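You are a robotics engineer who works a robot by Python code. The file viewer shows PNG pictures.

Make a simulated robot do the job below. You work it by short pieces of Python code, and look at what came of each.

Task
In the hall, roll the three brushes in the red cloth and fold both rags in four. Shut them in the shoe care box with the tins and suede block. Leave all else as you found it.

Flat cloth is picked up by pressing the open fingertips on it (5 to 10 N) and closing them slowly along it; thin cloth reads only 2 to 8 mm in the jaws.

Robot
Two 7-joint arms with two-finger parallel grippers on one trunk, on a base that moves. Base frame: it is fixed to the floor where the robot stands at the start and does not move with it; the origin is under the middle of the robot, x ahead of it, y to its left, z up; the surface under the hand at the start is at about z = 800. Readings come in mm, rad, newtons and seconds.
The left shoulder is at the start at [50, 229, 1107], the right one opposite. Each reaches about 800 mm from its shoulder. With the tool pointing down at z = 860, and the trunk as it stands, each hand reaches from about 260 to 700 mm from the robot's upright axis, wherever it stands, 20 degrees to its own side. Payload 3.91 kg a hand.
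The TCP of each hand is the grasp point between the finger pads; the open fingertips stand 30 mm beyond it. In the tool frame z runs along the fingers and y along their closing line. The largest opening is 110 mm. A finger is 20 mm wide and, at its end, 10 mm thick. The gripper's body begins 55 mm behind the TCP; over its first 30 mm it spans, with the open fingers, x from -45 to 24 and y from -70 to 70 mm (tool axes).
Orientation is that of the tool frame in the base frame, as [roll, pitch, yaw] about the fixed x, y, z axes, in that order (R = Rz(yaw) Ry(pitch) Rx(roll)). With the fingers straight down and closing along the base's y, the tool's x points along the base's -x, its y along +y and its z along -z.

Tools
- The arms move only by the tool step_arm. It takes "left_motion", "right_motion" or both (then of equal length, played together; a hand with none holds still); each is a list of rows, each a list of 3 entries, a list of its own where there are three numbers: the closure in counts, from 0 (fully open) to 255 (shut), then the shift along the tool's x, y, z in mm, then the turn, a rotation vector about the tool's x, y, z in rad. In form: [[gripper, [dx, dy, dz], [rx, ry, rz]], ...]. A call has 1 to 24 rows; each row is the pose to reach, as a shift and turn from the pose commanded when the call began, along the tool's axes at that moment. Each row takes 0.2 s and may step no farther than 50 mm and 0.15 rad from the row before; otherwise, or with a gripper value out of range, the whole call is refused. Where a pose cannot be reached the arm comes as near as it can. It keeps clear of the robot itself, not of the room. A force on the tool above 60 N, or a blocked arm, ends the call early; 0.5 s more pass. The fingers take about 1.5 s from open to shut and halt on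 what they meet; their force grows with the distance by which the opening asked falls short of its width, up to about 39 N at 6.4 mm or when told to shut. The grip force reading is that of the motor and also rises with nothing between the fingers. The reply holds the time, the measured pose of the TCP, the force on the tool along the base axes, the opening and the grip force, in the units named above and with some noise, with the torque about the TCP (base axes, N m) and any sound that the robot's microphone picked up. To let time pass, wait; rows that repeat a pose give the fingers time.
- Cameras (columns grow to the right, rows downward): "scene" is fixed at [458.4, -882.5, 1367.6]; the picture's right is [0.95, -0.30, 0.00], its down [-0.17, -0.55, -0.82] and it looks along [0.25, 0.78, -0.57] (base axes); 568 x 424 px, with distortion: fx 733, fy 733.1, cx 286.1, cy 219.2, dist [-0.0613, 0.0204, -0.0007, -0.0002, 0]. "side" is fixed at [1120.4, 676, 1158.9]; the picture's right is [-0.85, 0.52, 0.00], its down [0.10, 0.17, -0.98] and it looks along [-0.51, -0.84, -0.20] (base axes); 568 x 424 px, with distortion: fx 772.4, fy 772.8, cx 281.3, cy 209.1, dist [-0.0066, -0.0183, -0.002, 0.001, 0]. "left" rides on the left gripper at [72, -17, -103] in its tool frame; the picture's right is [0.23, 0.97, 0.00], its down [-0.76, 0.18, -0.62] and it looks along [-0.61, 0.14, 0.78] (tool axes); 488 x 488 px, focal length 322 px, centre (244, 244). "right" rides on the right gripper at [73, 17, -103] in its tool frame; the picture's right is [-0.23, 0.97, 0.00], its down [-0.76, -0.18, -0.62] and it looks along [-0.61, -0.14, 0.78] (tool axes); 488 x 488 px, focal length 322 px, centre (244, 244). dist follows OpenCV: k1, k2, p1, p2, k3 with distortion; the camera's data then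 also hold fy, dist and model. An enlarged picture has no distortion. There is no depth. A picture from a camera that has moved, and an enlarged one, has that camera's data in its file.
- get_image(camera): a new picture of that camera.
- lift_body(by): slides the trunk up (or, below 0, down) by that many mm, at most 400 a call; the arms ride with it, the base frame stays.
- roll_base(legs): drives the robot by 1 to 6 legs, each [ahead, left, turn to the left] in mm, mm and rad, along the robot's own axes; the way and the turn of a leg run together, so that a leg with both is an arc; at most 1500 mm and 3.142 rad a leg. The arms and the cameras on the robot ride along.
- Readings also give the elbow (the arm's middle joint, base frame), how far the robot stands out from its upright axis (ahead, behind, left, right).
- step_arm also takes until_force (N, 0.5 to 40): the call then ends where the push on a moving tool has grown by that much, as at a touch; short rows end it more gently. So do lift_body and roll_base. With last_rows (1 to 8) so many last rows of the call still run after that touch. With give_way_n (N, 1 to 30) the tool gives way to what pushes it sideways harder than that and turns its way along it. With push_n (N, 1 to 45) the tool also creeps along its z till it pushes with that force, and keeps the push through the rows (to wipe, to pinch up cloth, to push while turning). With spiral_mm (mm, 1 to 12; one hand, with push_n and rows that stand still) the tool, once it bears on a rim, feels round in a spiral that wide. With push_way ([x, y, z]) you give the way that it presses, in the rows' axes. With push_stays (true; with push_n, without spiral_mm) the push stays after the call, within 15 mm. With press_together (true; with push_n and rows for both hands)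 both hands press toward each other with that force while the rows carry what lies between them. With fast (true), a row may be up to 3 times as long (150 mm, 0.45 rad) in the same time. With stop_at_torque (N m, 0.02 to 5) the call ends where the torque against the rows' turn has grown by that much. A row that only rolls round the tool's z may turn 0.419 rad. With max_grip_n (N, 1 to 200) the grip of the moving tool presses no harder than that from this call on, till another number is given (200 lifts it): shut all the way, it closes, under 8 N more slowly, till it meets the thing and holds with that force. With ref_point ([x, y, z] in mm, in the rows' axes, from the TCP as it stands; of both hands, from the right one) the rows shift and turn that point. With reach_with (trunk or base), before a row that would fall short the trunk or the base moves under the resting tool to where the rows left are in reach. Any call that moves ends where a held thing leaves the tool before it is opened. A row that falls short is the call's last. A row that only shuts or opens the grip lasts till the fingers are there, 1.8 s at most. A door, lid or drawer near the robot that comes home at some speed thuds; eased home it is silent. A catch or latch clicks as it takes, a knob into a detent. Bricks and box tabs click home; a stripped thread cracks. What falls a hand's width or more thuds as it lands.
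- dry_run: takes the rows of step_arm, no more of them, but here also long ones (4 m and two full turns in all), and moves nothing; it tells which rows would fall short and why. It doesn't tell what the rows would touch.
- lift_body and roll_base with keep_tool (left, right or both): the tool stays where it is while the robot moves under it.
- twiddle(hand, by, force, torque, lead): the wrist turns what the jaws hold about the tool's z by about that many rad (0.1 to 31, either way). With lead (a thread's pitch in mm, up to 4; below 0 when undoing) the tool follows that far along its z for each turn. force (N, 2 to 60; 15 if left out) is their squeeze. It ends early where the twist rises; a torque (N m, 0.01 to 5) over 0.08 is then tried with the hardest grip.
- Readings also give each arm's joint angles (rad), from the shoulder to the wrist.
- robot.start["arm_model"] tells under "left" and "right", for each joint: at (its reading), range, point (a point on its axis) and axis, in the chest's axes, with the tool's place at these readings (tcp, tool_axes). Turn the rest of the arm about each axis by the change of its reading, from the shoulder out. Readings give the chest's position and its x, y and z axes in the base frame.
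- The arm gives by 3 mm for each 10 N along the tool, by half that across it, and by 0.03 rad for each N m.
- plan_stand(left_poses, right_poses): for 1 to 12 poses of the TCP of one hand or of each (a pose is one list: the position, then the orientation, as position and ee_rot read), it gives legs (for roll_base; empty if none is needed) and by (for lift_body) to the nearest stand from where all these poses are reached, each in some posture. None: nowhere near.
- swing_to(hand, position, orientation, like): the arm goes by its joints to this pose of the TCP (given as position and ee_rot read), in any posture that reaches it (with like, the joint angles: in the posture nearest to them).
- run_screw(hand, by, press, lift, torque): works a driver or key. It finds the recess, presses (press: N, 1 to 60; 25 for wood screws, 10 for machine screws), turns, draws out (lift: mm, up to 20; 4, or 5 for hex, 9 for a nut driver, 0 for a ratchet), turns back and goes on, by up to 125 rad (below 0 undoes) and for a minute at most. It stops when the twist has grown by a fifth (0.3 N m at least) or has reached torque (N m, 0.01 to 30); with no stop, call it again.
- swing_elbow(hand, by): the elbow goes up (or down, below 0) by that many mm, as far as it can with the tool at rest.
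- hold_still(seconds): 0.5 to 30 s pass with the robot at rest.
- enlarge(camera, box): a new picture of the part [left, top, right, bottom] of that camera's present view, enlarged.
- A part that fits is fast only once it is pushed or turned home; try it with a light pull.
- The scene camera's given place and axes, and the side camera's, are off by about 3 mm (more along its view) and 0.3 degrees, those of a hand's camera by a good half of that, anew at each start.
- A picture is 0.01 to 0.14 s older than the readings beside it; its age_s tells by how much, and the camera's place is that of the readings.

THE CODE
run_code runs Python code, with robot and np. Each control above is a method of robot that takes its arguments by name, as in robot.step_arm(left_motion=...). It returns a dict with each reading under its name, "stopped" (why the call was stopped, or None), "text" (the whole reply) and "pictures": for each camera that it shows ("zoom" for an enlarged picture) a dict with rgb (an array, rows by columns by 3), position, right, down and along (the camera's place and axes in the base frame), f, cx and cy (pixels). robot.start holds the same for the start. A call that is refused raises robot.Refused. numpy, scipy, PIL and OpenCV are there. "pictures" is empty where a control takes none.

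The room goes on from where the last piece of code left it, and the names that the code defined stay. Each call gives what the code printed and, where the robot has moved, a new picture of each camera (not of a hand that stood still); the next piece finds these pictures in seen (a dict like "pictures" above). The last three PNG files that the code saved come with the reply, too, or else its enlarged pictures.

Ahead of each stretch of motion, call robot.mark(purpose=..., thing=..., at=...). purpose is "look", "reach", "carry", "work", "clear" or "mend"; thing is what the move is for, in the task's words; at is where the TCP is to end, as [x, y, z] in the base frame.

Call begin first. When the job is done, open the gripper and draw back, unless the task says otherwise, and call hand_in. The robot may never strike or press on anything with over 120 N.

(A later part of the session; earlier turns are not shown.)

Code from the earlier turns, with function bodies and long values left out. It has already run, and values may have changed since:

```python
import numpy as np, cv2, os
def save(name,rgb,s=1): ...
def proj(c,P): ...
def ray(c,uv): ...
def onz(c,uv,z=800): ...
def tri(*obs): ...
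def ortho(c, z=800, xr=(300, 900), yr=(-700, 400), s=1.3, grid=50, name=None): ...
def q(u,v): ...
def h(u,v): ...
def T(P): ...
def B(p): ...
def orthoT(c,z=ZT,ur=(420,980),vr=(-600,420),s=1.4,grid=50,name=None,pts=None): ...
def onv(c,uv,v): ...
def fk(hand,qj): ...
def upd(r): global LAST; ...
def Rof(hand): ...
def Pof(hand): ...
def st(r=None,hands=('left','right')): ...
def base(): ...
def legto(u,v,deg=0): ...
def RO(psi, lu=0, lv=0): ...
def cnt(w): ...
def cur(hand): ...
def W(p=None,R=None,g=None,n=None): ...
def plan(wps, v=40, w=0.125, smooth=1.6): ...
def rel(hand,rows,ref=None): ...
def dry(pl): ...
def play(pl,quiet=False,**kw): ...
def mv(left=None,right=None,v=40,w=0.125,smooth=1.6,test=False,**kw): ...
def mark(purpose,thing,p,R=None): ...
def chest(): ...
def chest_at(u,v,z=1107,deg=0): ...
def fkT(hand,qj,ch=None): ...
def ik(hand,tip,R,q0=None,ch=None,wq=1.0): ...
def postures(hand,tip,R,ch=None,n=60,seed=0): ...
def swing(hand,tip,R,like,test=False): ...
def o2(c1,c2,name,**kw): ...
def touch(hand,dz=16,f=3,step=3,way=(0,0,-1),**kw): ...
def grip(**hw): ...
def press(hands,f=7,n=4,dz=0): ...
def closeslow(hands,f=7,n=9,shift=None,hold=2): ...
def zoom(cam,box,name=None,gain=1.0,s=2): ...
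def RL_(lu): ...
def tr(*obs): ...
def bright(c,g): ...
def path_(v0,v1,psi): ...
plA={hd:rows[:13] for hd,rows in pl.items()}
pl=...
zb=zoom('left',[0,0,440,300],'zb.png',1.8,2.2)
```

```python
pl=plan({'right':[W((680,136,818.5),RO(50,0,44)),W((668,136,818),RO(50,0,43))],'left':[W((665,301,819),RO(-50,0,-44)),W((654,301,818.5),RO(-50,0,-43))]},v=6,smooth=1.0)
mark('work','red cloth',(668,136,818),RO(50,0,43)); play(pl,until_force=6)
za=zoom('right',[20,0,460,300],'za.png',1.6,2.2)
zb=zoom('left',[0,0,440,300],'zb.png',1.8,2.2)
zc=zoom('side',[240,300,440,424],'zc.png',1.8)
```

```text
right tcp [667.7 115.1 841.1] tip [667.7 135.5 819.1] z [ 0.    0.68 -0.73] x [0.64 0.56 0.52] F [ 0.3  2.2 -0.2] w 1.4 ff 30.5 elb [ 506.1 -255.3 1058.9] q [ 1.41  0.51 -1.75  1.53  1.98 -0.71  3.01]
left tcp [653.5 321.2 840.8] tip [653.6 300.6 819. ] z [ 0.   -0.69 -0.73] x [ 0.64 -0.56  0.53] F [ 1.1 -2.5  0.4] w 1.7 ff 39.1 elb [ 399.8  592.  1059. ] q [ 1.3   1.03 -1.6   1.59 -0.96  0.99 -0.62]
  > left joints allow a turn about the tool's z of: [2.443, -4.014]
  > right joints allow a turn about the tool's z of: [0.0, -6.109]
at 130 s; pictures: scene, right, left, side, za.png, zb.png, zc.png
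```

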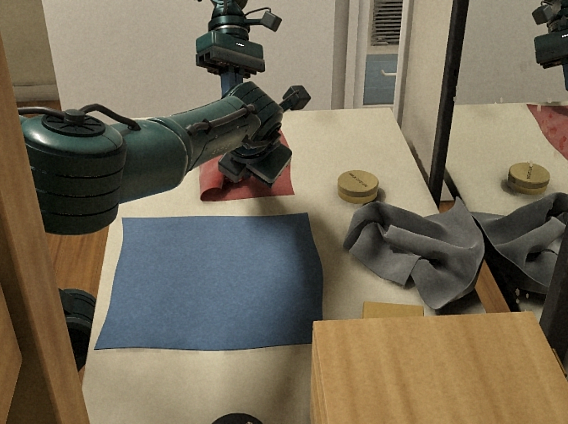

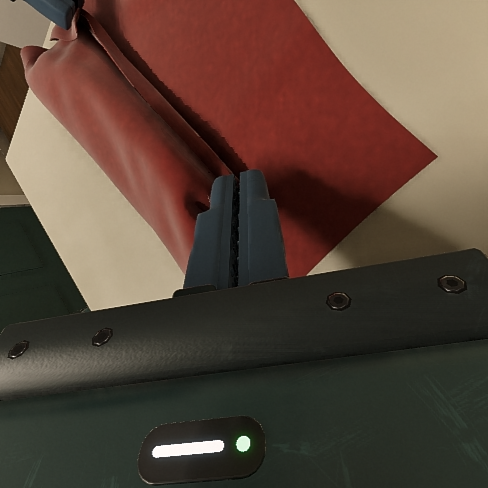

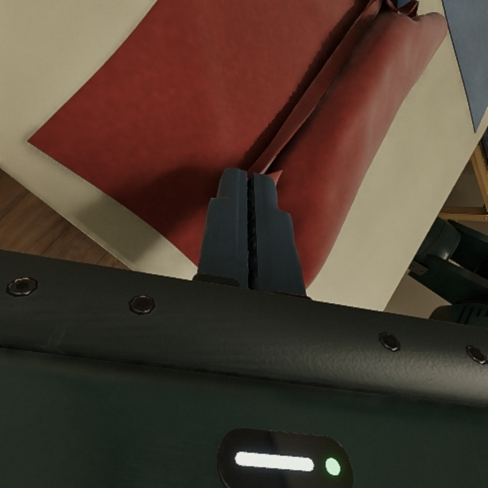

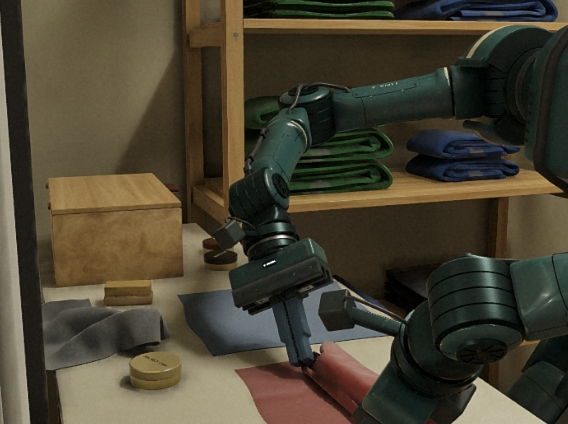

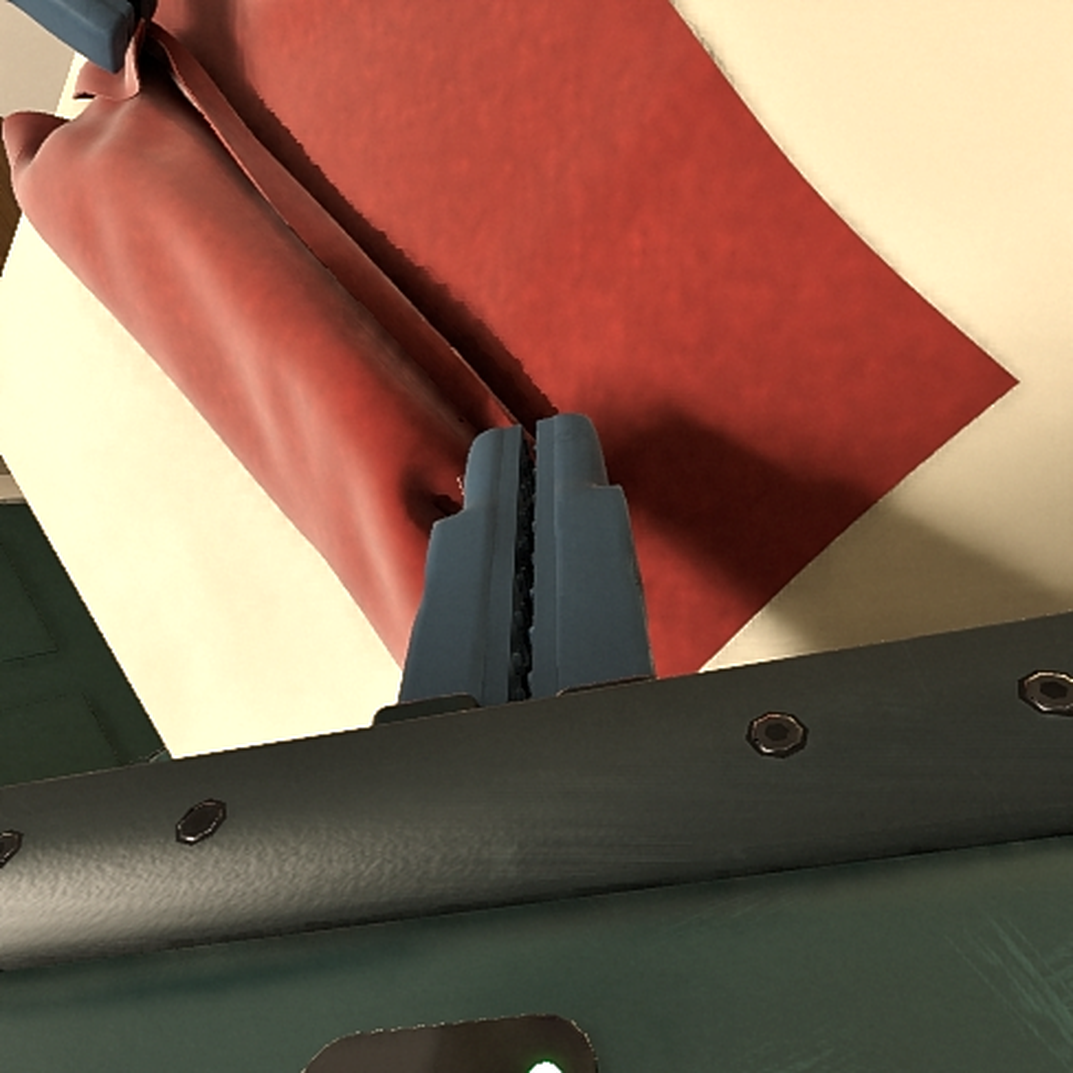

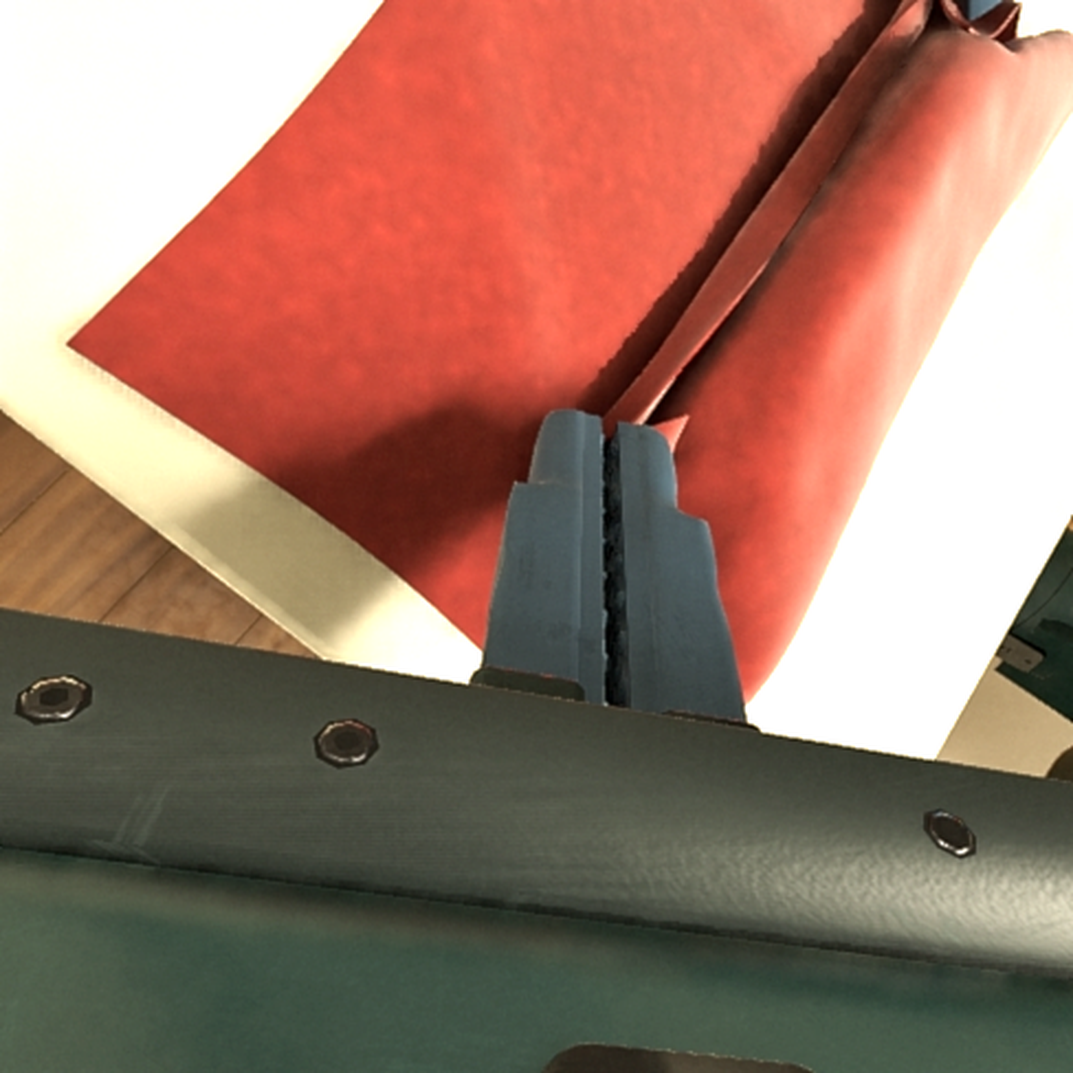

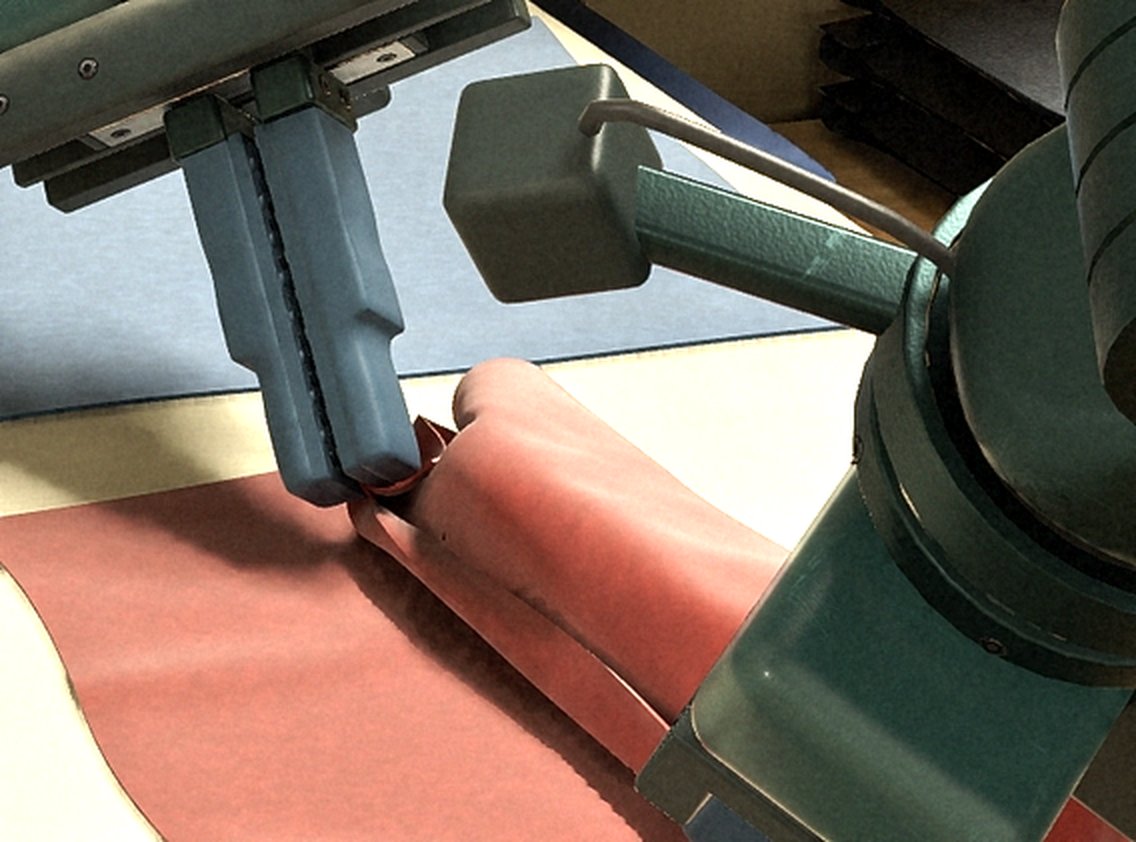

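```python
cR=T(onz(seen['right'],(437,157),802)); cL=T(onz(seen['left'],(28,141),802)); print(cR,cL)
mark('clear','red cloth',(690,120,845))
pl={}
for hd,d in (('right',(4,-2,1)),('left',(4,2,1))):
    p,R=cur(hd); pl[hd]=[(p+np.array(d)*0.5,R,14),(p+np.array(d),R,16)]
play(pl,quiet=True)
pl=plan({'right':[W((685,122,842),RO(62,0,36),20),W((715,114,846),RO(130,3,12),26),W((730,111,826),RO(180,5,0))],
         'left':[W((672,315,842),RO(-46,0,-36),20),W((710,321,846),RO(-22,3,-12),26),W((729,321,826),RO(0,5,0))]},v=25,w=0.14,smooth=1.2)
r=dry(pl)
assert 'short' not in r['text']
mark('reach','red cloth',(730,111,803)); play(pl)
za=zoom('scene',[170,95,330,215],'za.png',1.2)
zb=zoom('side',[220,310,440,424],'zb.png',1.8)
zl=zoom('left',[110,40,370,300]); zr=zoom('right',[110,40,370,300])
o2(bright(zl,1.8),bright(zr,1.6),'o1.png',a=dict(z=802,ur=(660,770),vr=(260,370),s=7,grid=10),b=dict(z=802,ur=(660,770),vr=(65,175),s=7,grid=10))
```

```text
[730.3  91.7 802. ] [724.6 345.7 802. ]
19 rows; dry: every row is in reach
right tcp [727.  111.6 855.4] tip [729.4 111.5 825.5] z [ 0.08 -0.   -1.  ] x [-1.   -0.   -0.08] F [-0.   0.2  0.1] w 24.7 ff 0.1 elb [ 539.9 -125.6 1111. ] q [ 1.6   0.08 -1.84  1.11  1.64 -1.3   1.03]
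left tcp [726.7 320.3 855.3] tip [729.2 320.4 825.4] z [ 0.08  0.   -1.  ] x [ 1.   -0.    0.08] F [-0.  -0.3  0. ] w 25.2 ff 0.0 elb [ 489.5  505.7 1128. ] q [ 1.67  0.64 -1.93  1.44 -1.51  1.23  0.78]
  > left joints allow a turn about the tool's z of: [3.665, -2.269]
  > right joints allow a turn about the tool's z of: [1.92, -4.014]
at 135 s; pictures: scene, right, left, side, za.png, zb.png, o1.png
```

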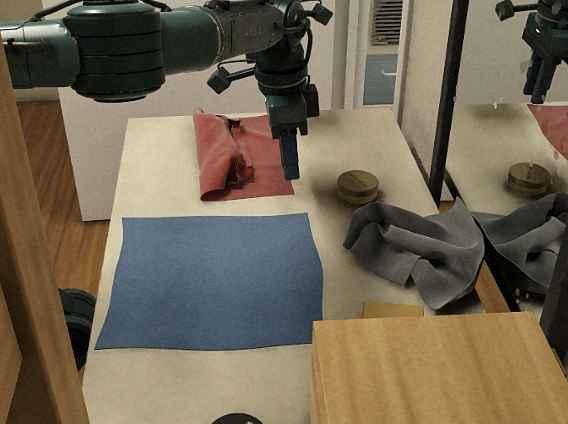

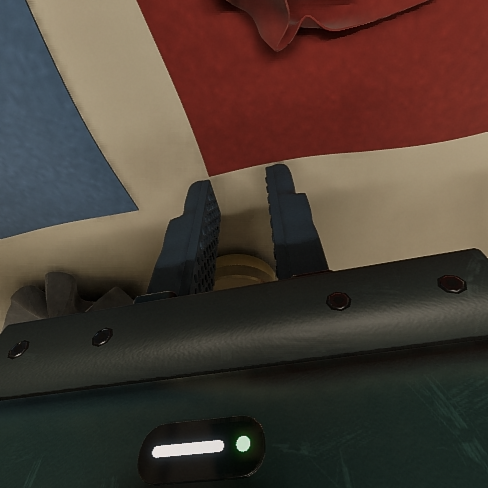

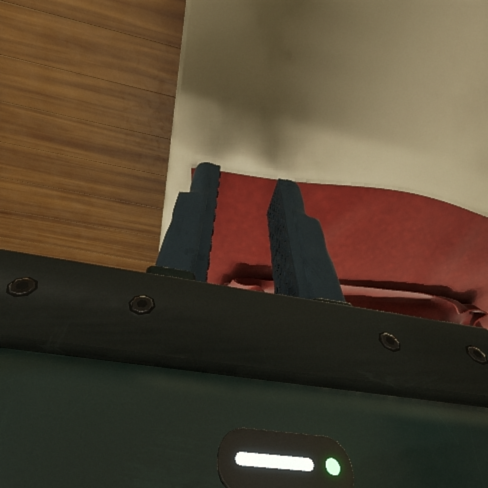

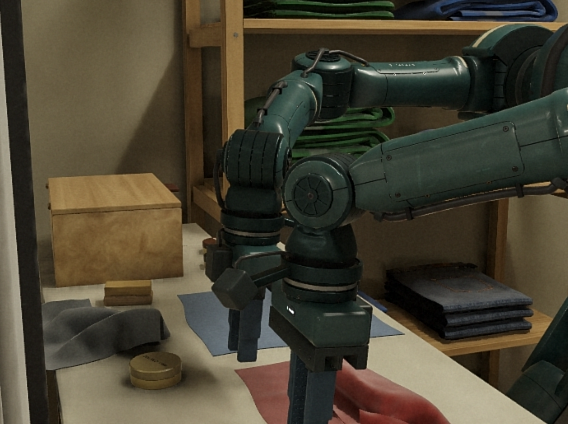

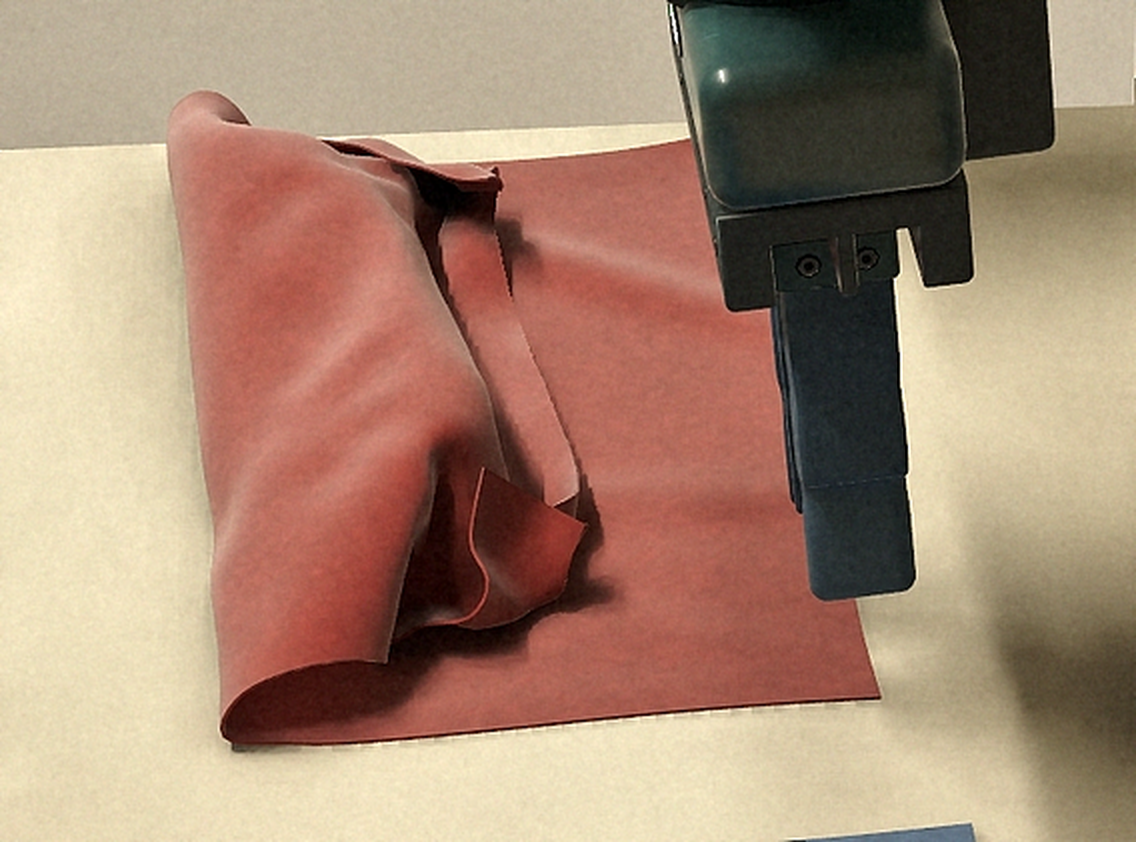

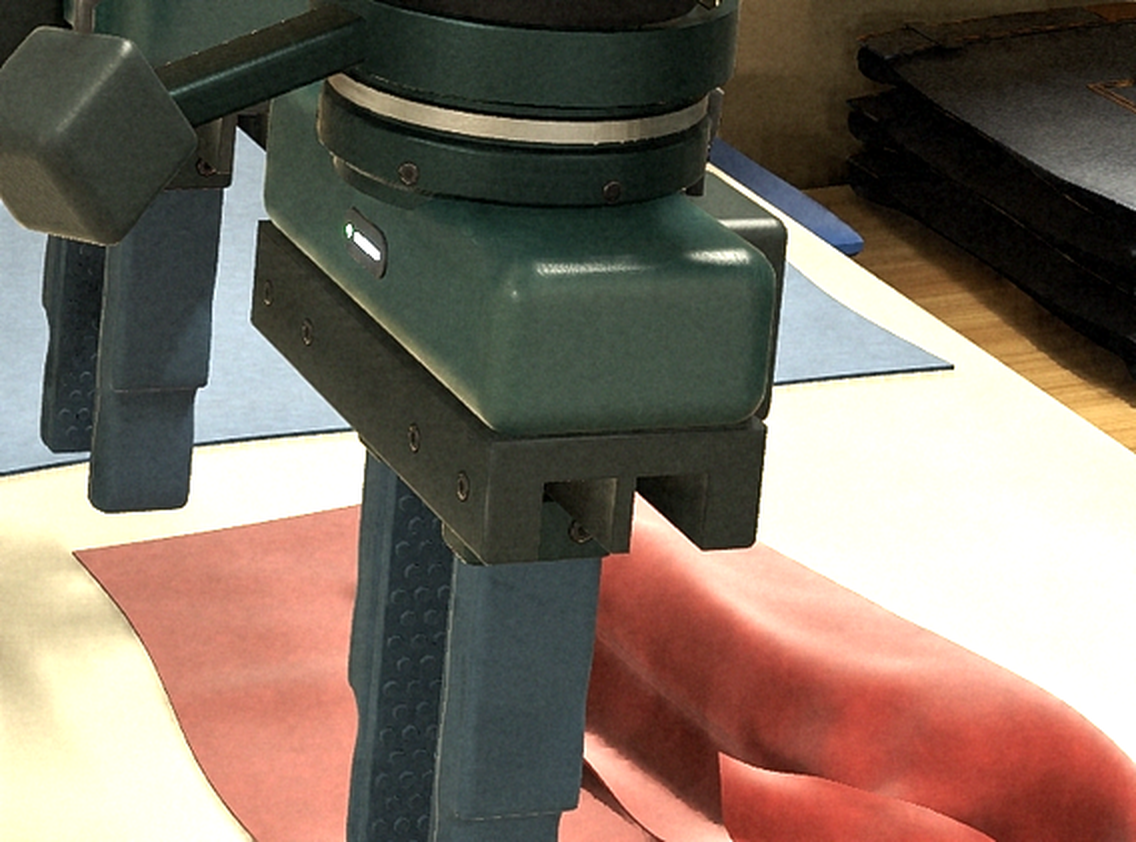

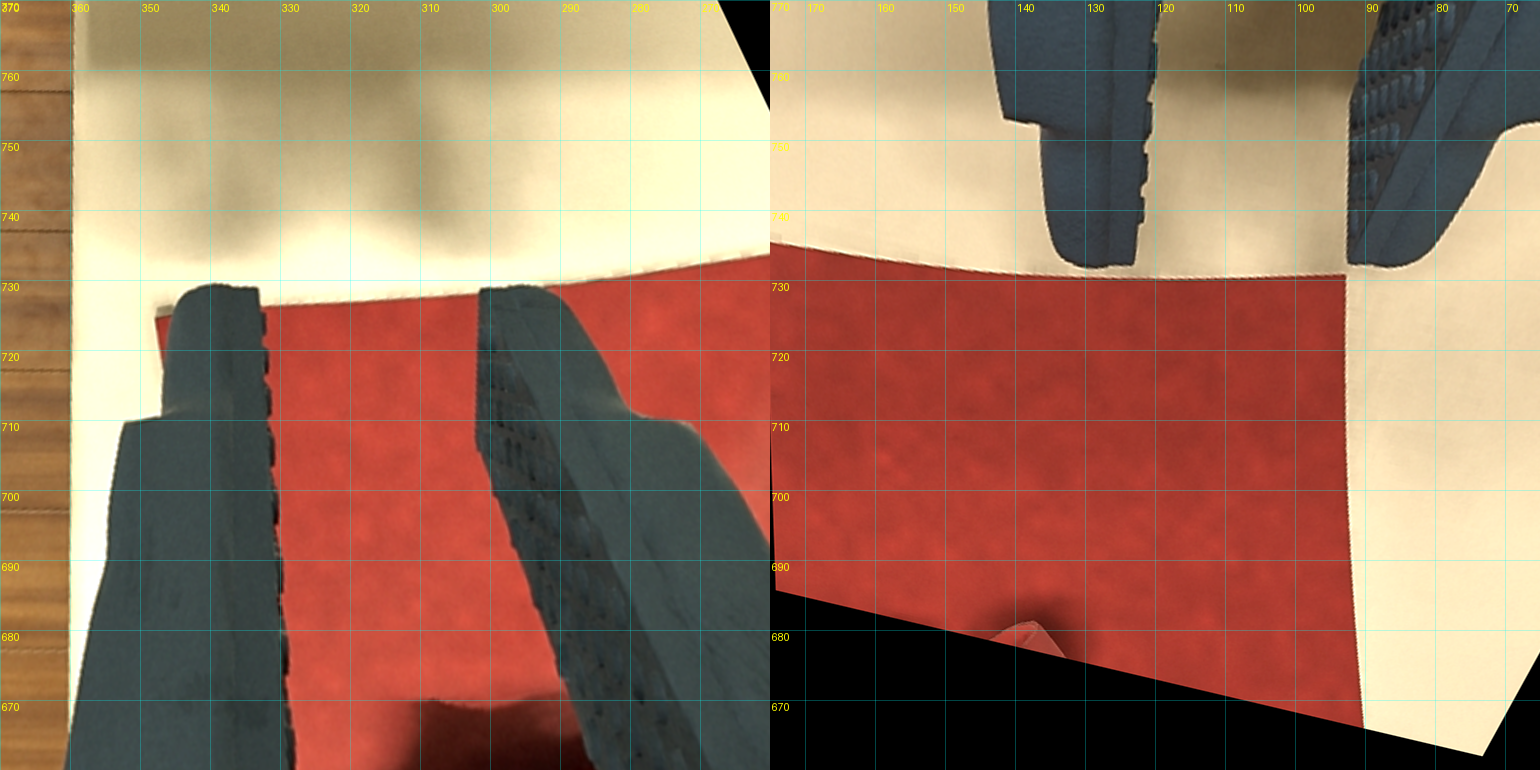

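```python
r=mv([W((726.5,324,806.5),RO(0,5),27)],[W((730,116,806.5),RO(180,5),27)],v=14,smooth=0.8,quiet=True)
r=press(['left','right'],f=6.5,dz=2)
mark('work','red cloth',(730,126,801))
r=closeslow(['left','right'],f=6.5,n=7,hold=1,shift={'left':(0,-12,0),'right':(0,12,0)})
```

```text
left tcp [723.9 323.8 831.8] tip [726.6 323.9 801.9] z [ 0.09  0.   -1.  ] x [1.   0.   0.09] F [-0.8  0.5  7.8] w 25.2 ff 0.1 elb [ 489.2  506.8 1116. ] q [ 1.63  0.64 -1.95  1.44 -1.54  1.18  0.8 ]
right tcp [728.3 116.6 831.6] tip [731.  116.8 801.7] z [ 0.09  0.01 -1.  ] x [-1.    0.   -0.09] F [0.2 0.2 7.1] w 25.0 ff 0.0 elb [ 539.5 -119.5 1095. ] q [ 1.55  0.06 -1.85  1.08  1.61 -1.25  1.03]
  > left joints allow a turn about the tool's z of: [3.665, -2.094]
  > right joints allow a turn about the tool's z of: [1.92, -4.014]
left tcp [724.2 313.  831.7] tip [726.9 313.  801.8] z [ 0.09 -0.   -1.  ] x [1.   0.   0.09] F [-1.1  1.7  8.7] w 0.5 ff 38.5 elb [ 493.6  500.5 1115.1] q [ 1.62  0.62 -1.94  1.43 -1.54  1.18  0.82]
right tcp [728.3 126.8 831.6] tip [731.1 126.9 801.7] z [ 0.09  0.01 -1.  ] x [-1.    0.   -0.09] F [ 0.8 -1.7  6. ] w 1.7 ff 31.8 elb [ 539.6 -109.2 1092.8] q [ 1.54  0.02 -1.85  1.04  1.61 -1.26  1.03]
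  > left joints allow a turn about the tool's z of: [3.665, -2.094]
  > right joints allow a turn about the tool's z of: [1.92, -4.014]
at 138 s; pictures: scene, right, left, side
```

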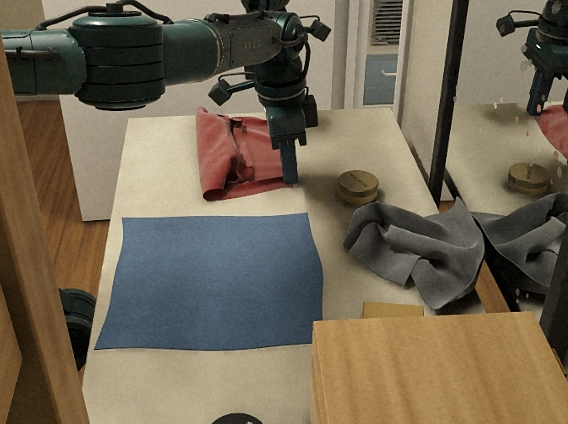

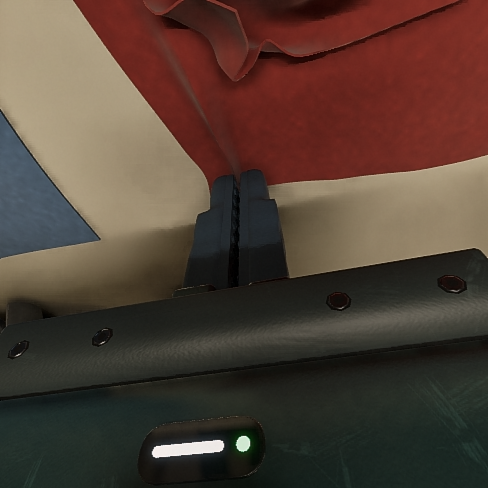

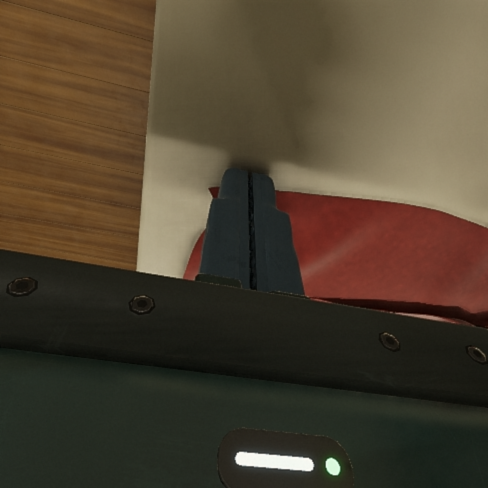

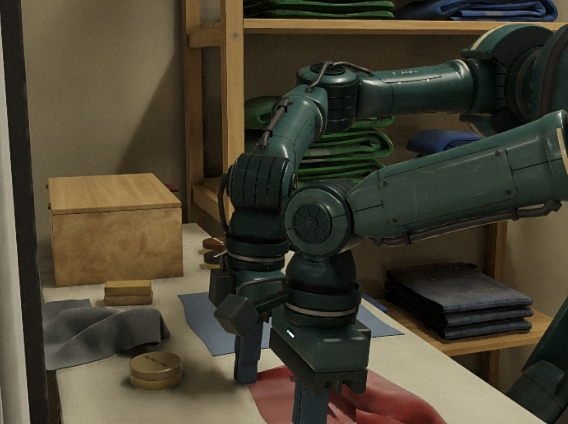

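```python
pl=plan({'right':[W((728,128,824),RO(188,12,8)),W((716,130,850),RO(204,18,22)),W((698,131,872),RO(222,20,33)),W((686,131,890),RO(228,20,36))],
         'left':[W((723,312,824),RO(-8,12,-8)),W((709,310,850),RO(-24,18,-22)),W((690,309,872),RO(-42,20,-33)),W((677,309,890),RO(-48,20,-36))]},v=12,w=0.12,smooth=1.2)
r=dry(pl)
assert 'short' not in r['text']
mark('work','red cloth',(686,131,890),RO(228,20,36)); play(pl)
za=zoom('scene',[170,85,330,215],'za.png',1.2)
zb=zoom('side',[240,290,460,424],'zb.png',1.8)
```

```text
11 rows; dry: every row is in reach
right tcp [675.6 115.9 910.2] tip [685.6 132.3 887.2] z [ 0.34  0.55 -0.77] x [-0.64 -0.47 -0.61] F [ 0.3  0.2 -0.4] w 1.7 ff 32.5 elb [ 506.  -263.7 1114. ] q [ 1.61  0.54 -1.78  1.81  1.31 -0.71  0.68]
left tcp [667.2 325.5 909.3] tip [677.5 308.9 886.6] z [ 0.34 -0.56 -0.76] x [ 0.63 -0.46  0.62] F [ 0.5 -0.6 -0.2] w 0.5 ff 38.9 elb [ 369.4  614.2 1101.1] q [ 1.55  1.17 -1.72  1.9  -1.35  0.74 -0.13]
  > left joints allow a turn about the tool's z of: [2.793, -3.142]
  > right joints allow a turn about the tool's z of: [2.443, -4.014]
at 141 s; pictures: scene, right, left, side, za.png, zb.png
```

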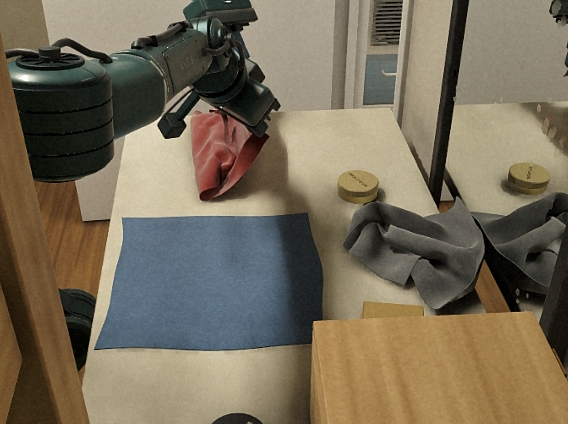

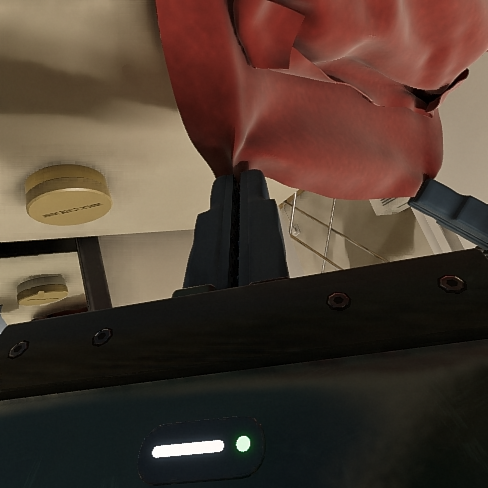

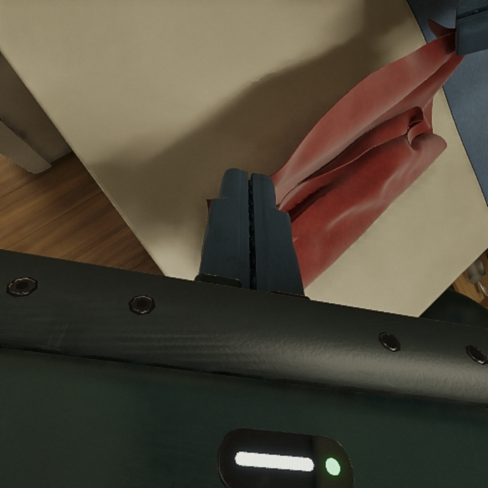

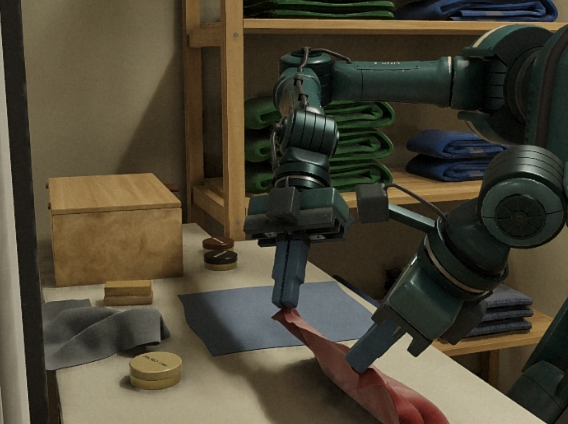

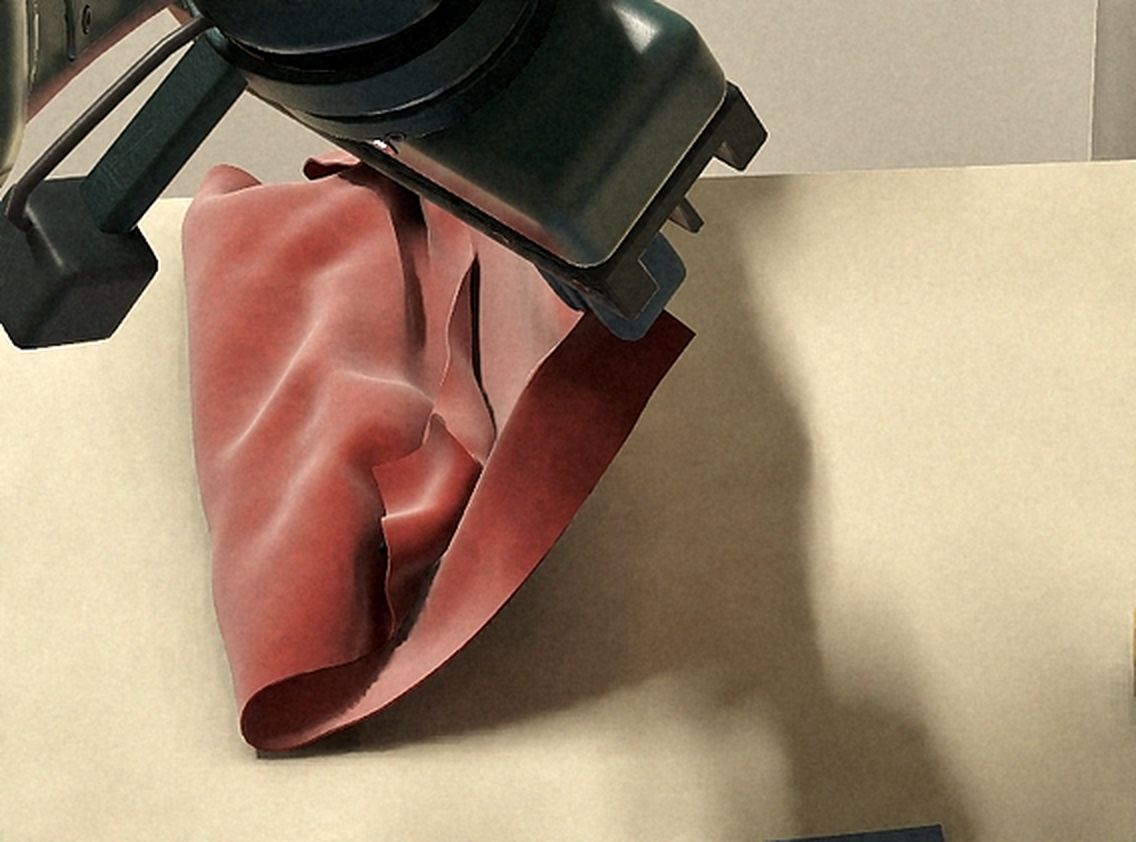

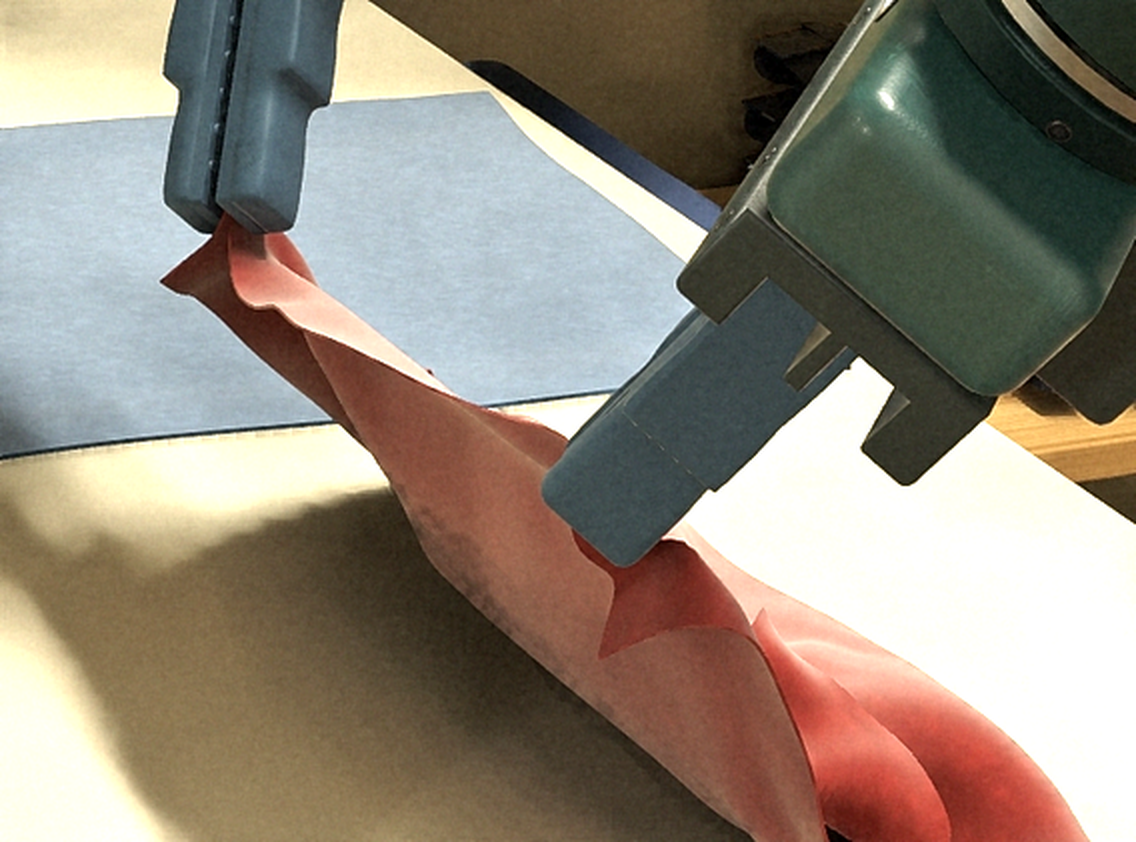

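```python
za=zoom('right',[150,0,488,240],'za.png',1.6,2.6)
zb=zoom('left',[230,10,470,290],'zb.png',1.8,2.2)
```

```text
at 141 s; pictures: za.png, zb.png
```

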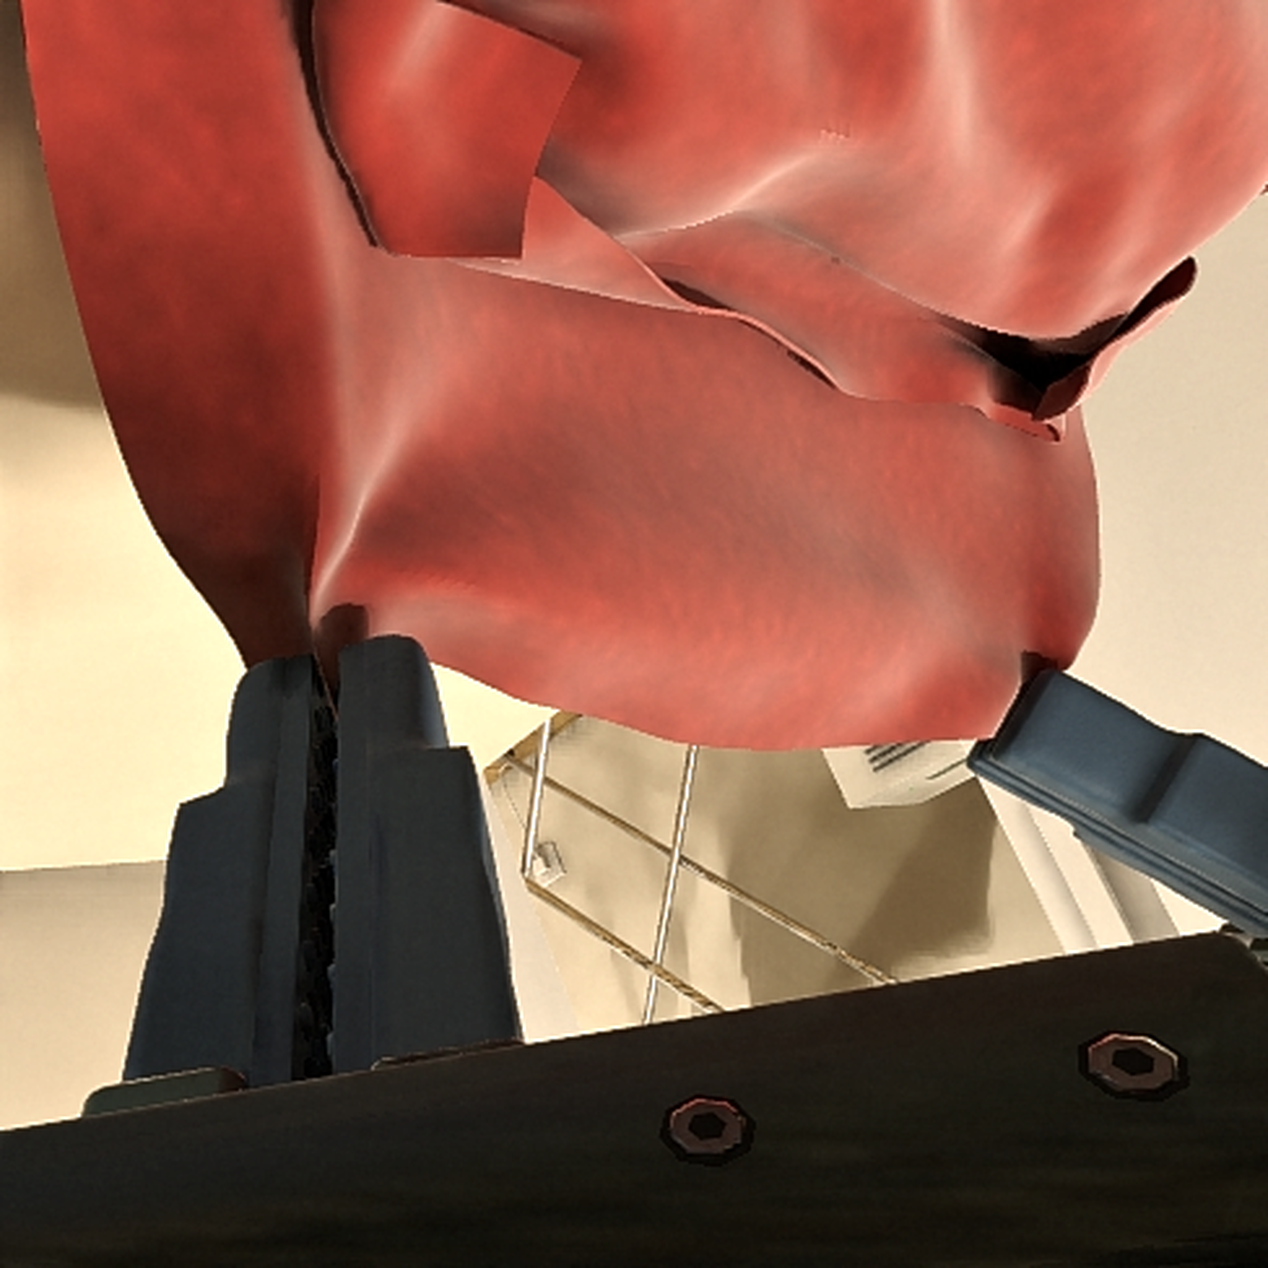

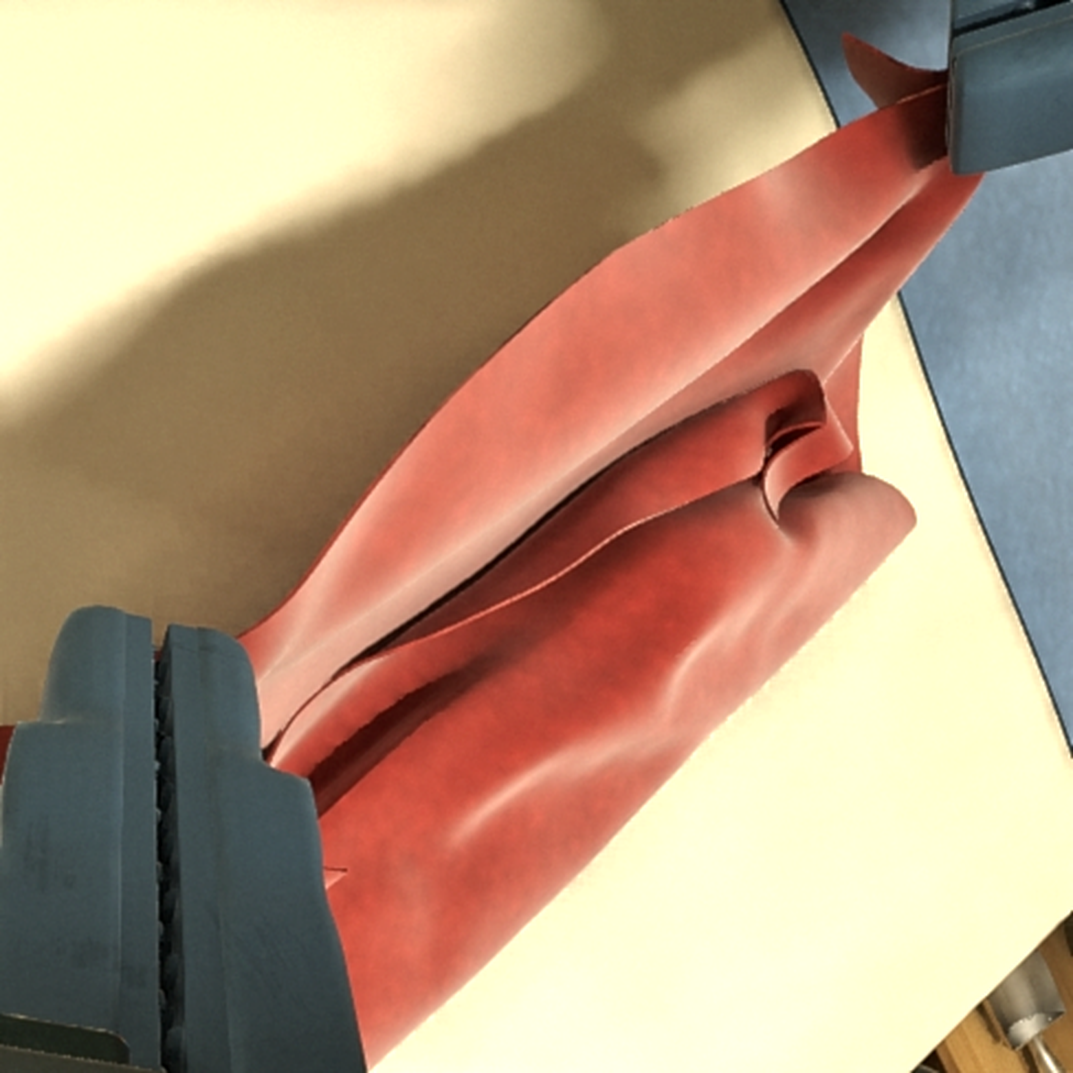

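```python
pl=plan({'right':[W((664,131,893),RO(258,20,42)),W((636,131,886),RO(292,20,46)),W((606,131,868),RO(326,20,48))],
         'left':[W((654,310,893),RO(-78,20,-42)),W((625,310,886),RO(-112,20,-46)),W((595,310,868),RO(-146,20,-48))]},v=12,w=0.14,smooth=1.2)
r=dry(pl)
assert 'short' not in r['text']
mark('work','red cloth',(606,131,868),RO(326,20,48)); play(pl)
za=zoom('right',[0,0,488,300],'za.png',1.6,2.2)
zb=zoom('left',[0,0,488,300],'zb.png',1.8,2.2)
zc=zoom('side',[280,290,500,424],'zc.png',1.8)
```

```text
14 rows; dry: every row is in reach
right tcp [596.3 110.1 885.2] tip [606.6 131.2 866.5] z [ 0.34  0.7  -0.62] x [ 0.78 -0.58 -0.23] F [0.4 1.1 0. ] w 1.7 ff 32.8 elb [ 486.2 -296.5 1122. ] q [ 1.66  0.65 -2.04  2.12  0.66 -0.42 -0.35]
left tcp [584.5 330.1 886.5] tip [594.8 309.3 867.5] z [ 0.34 -0.7  -0.63] x [-0.78 -0.58  0.22] F [ 0.9 -1.9 -0.2] w 0.5 ff 39.0 elb [ 291.1  640.7 1087. ] q [ 1.24  1.43 -1.58  2.13 -1.19  0.55 -2.06]
  > left joints allow a turn about the tool's z of: [0.873, -5.061]
  > right joints allow a turn about the tool's z of: [4.712, -4.189]
at 145 s; pictures: scene, right, left, side, za.png, zb.png, zc.png
```

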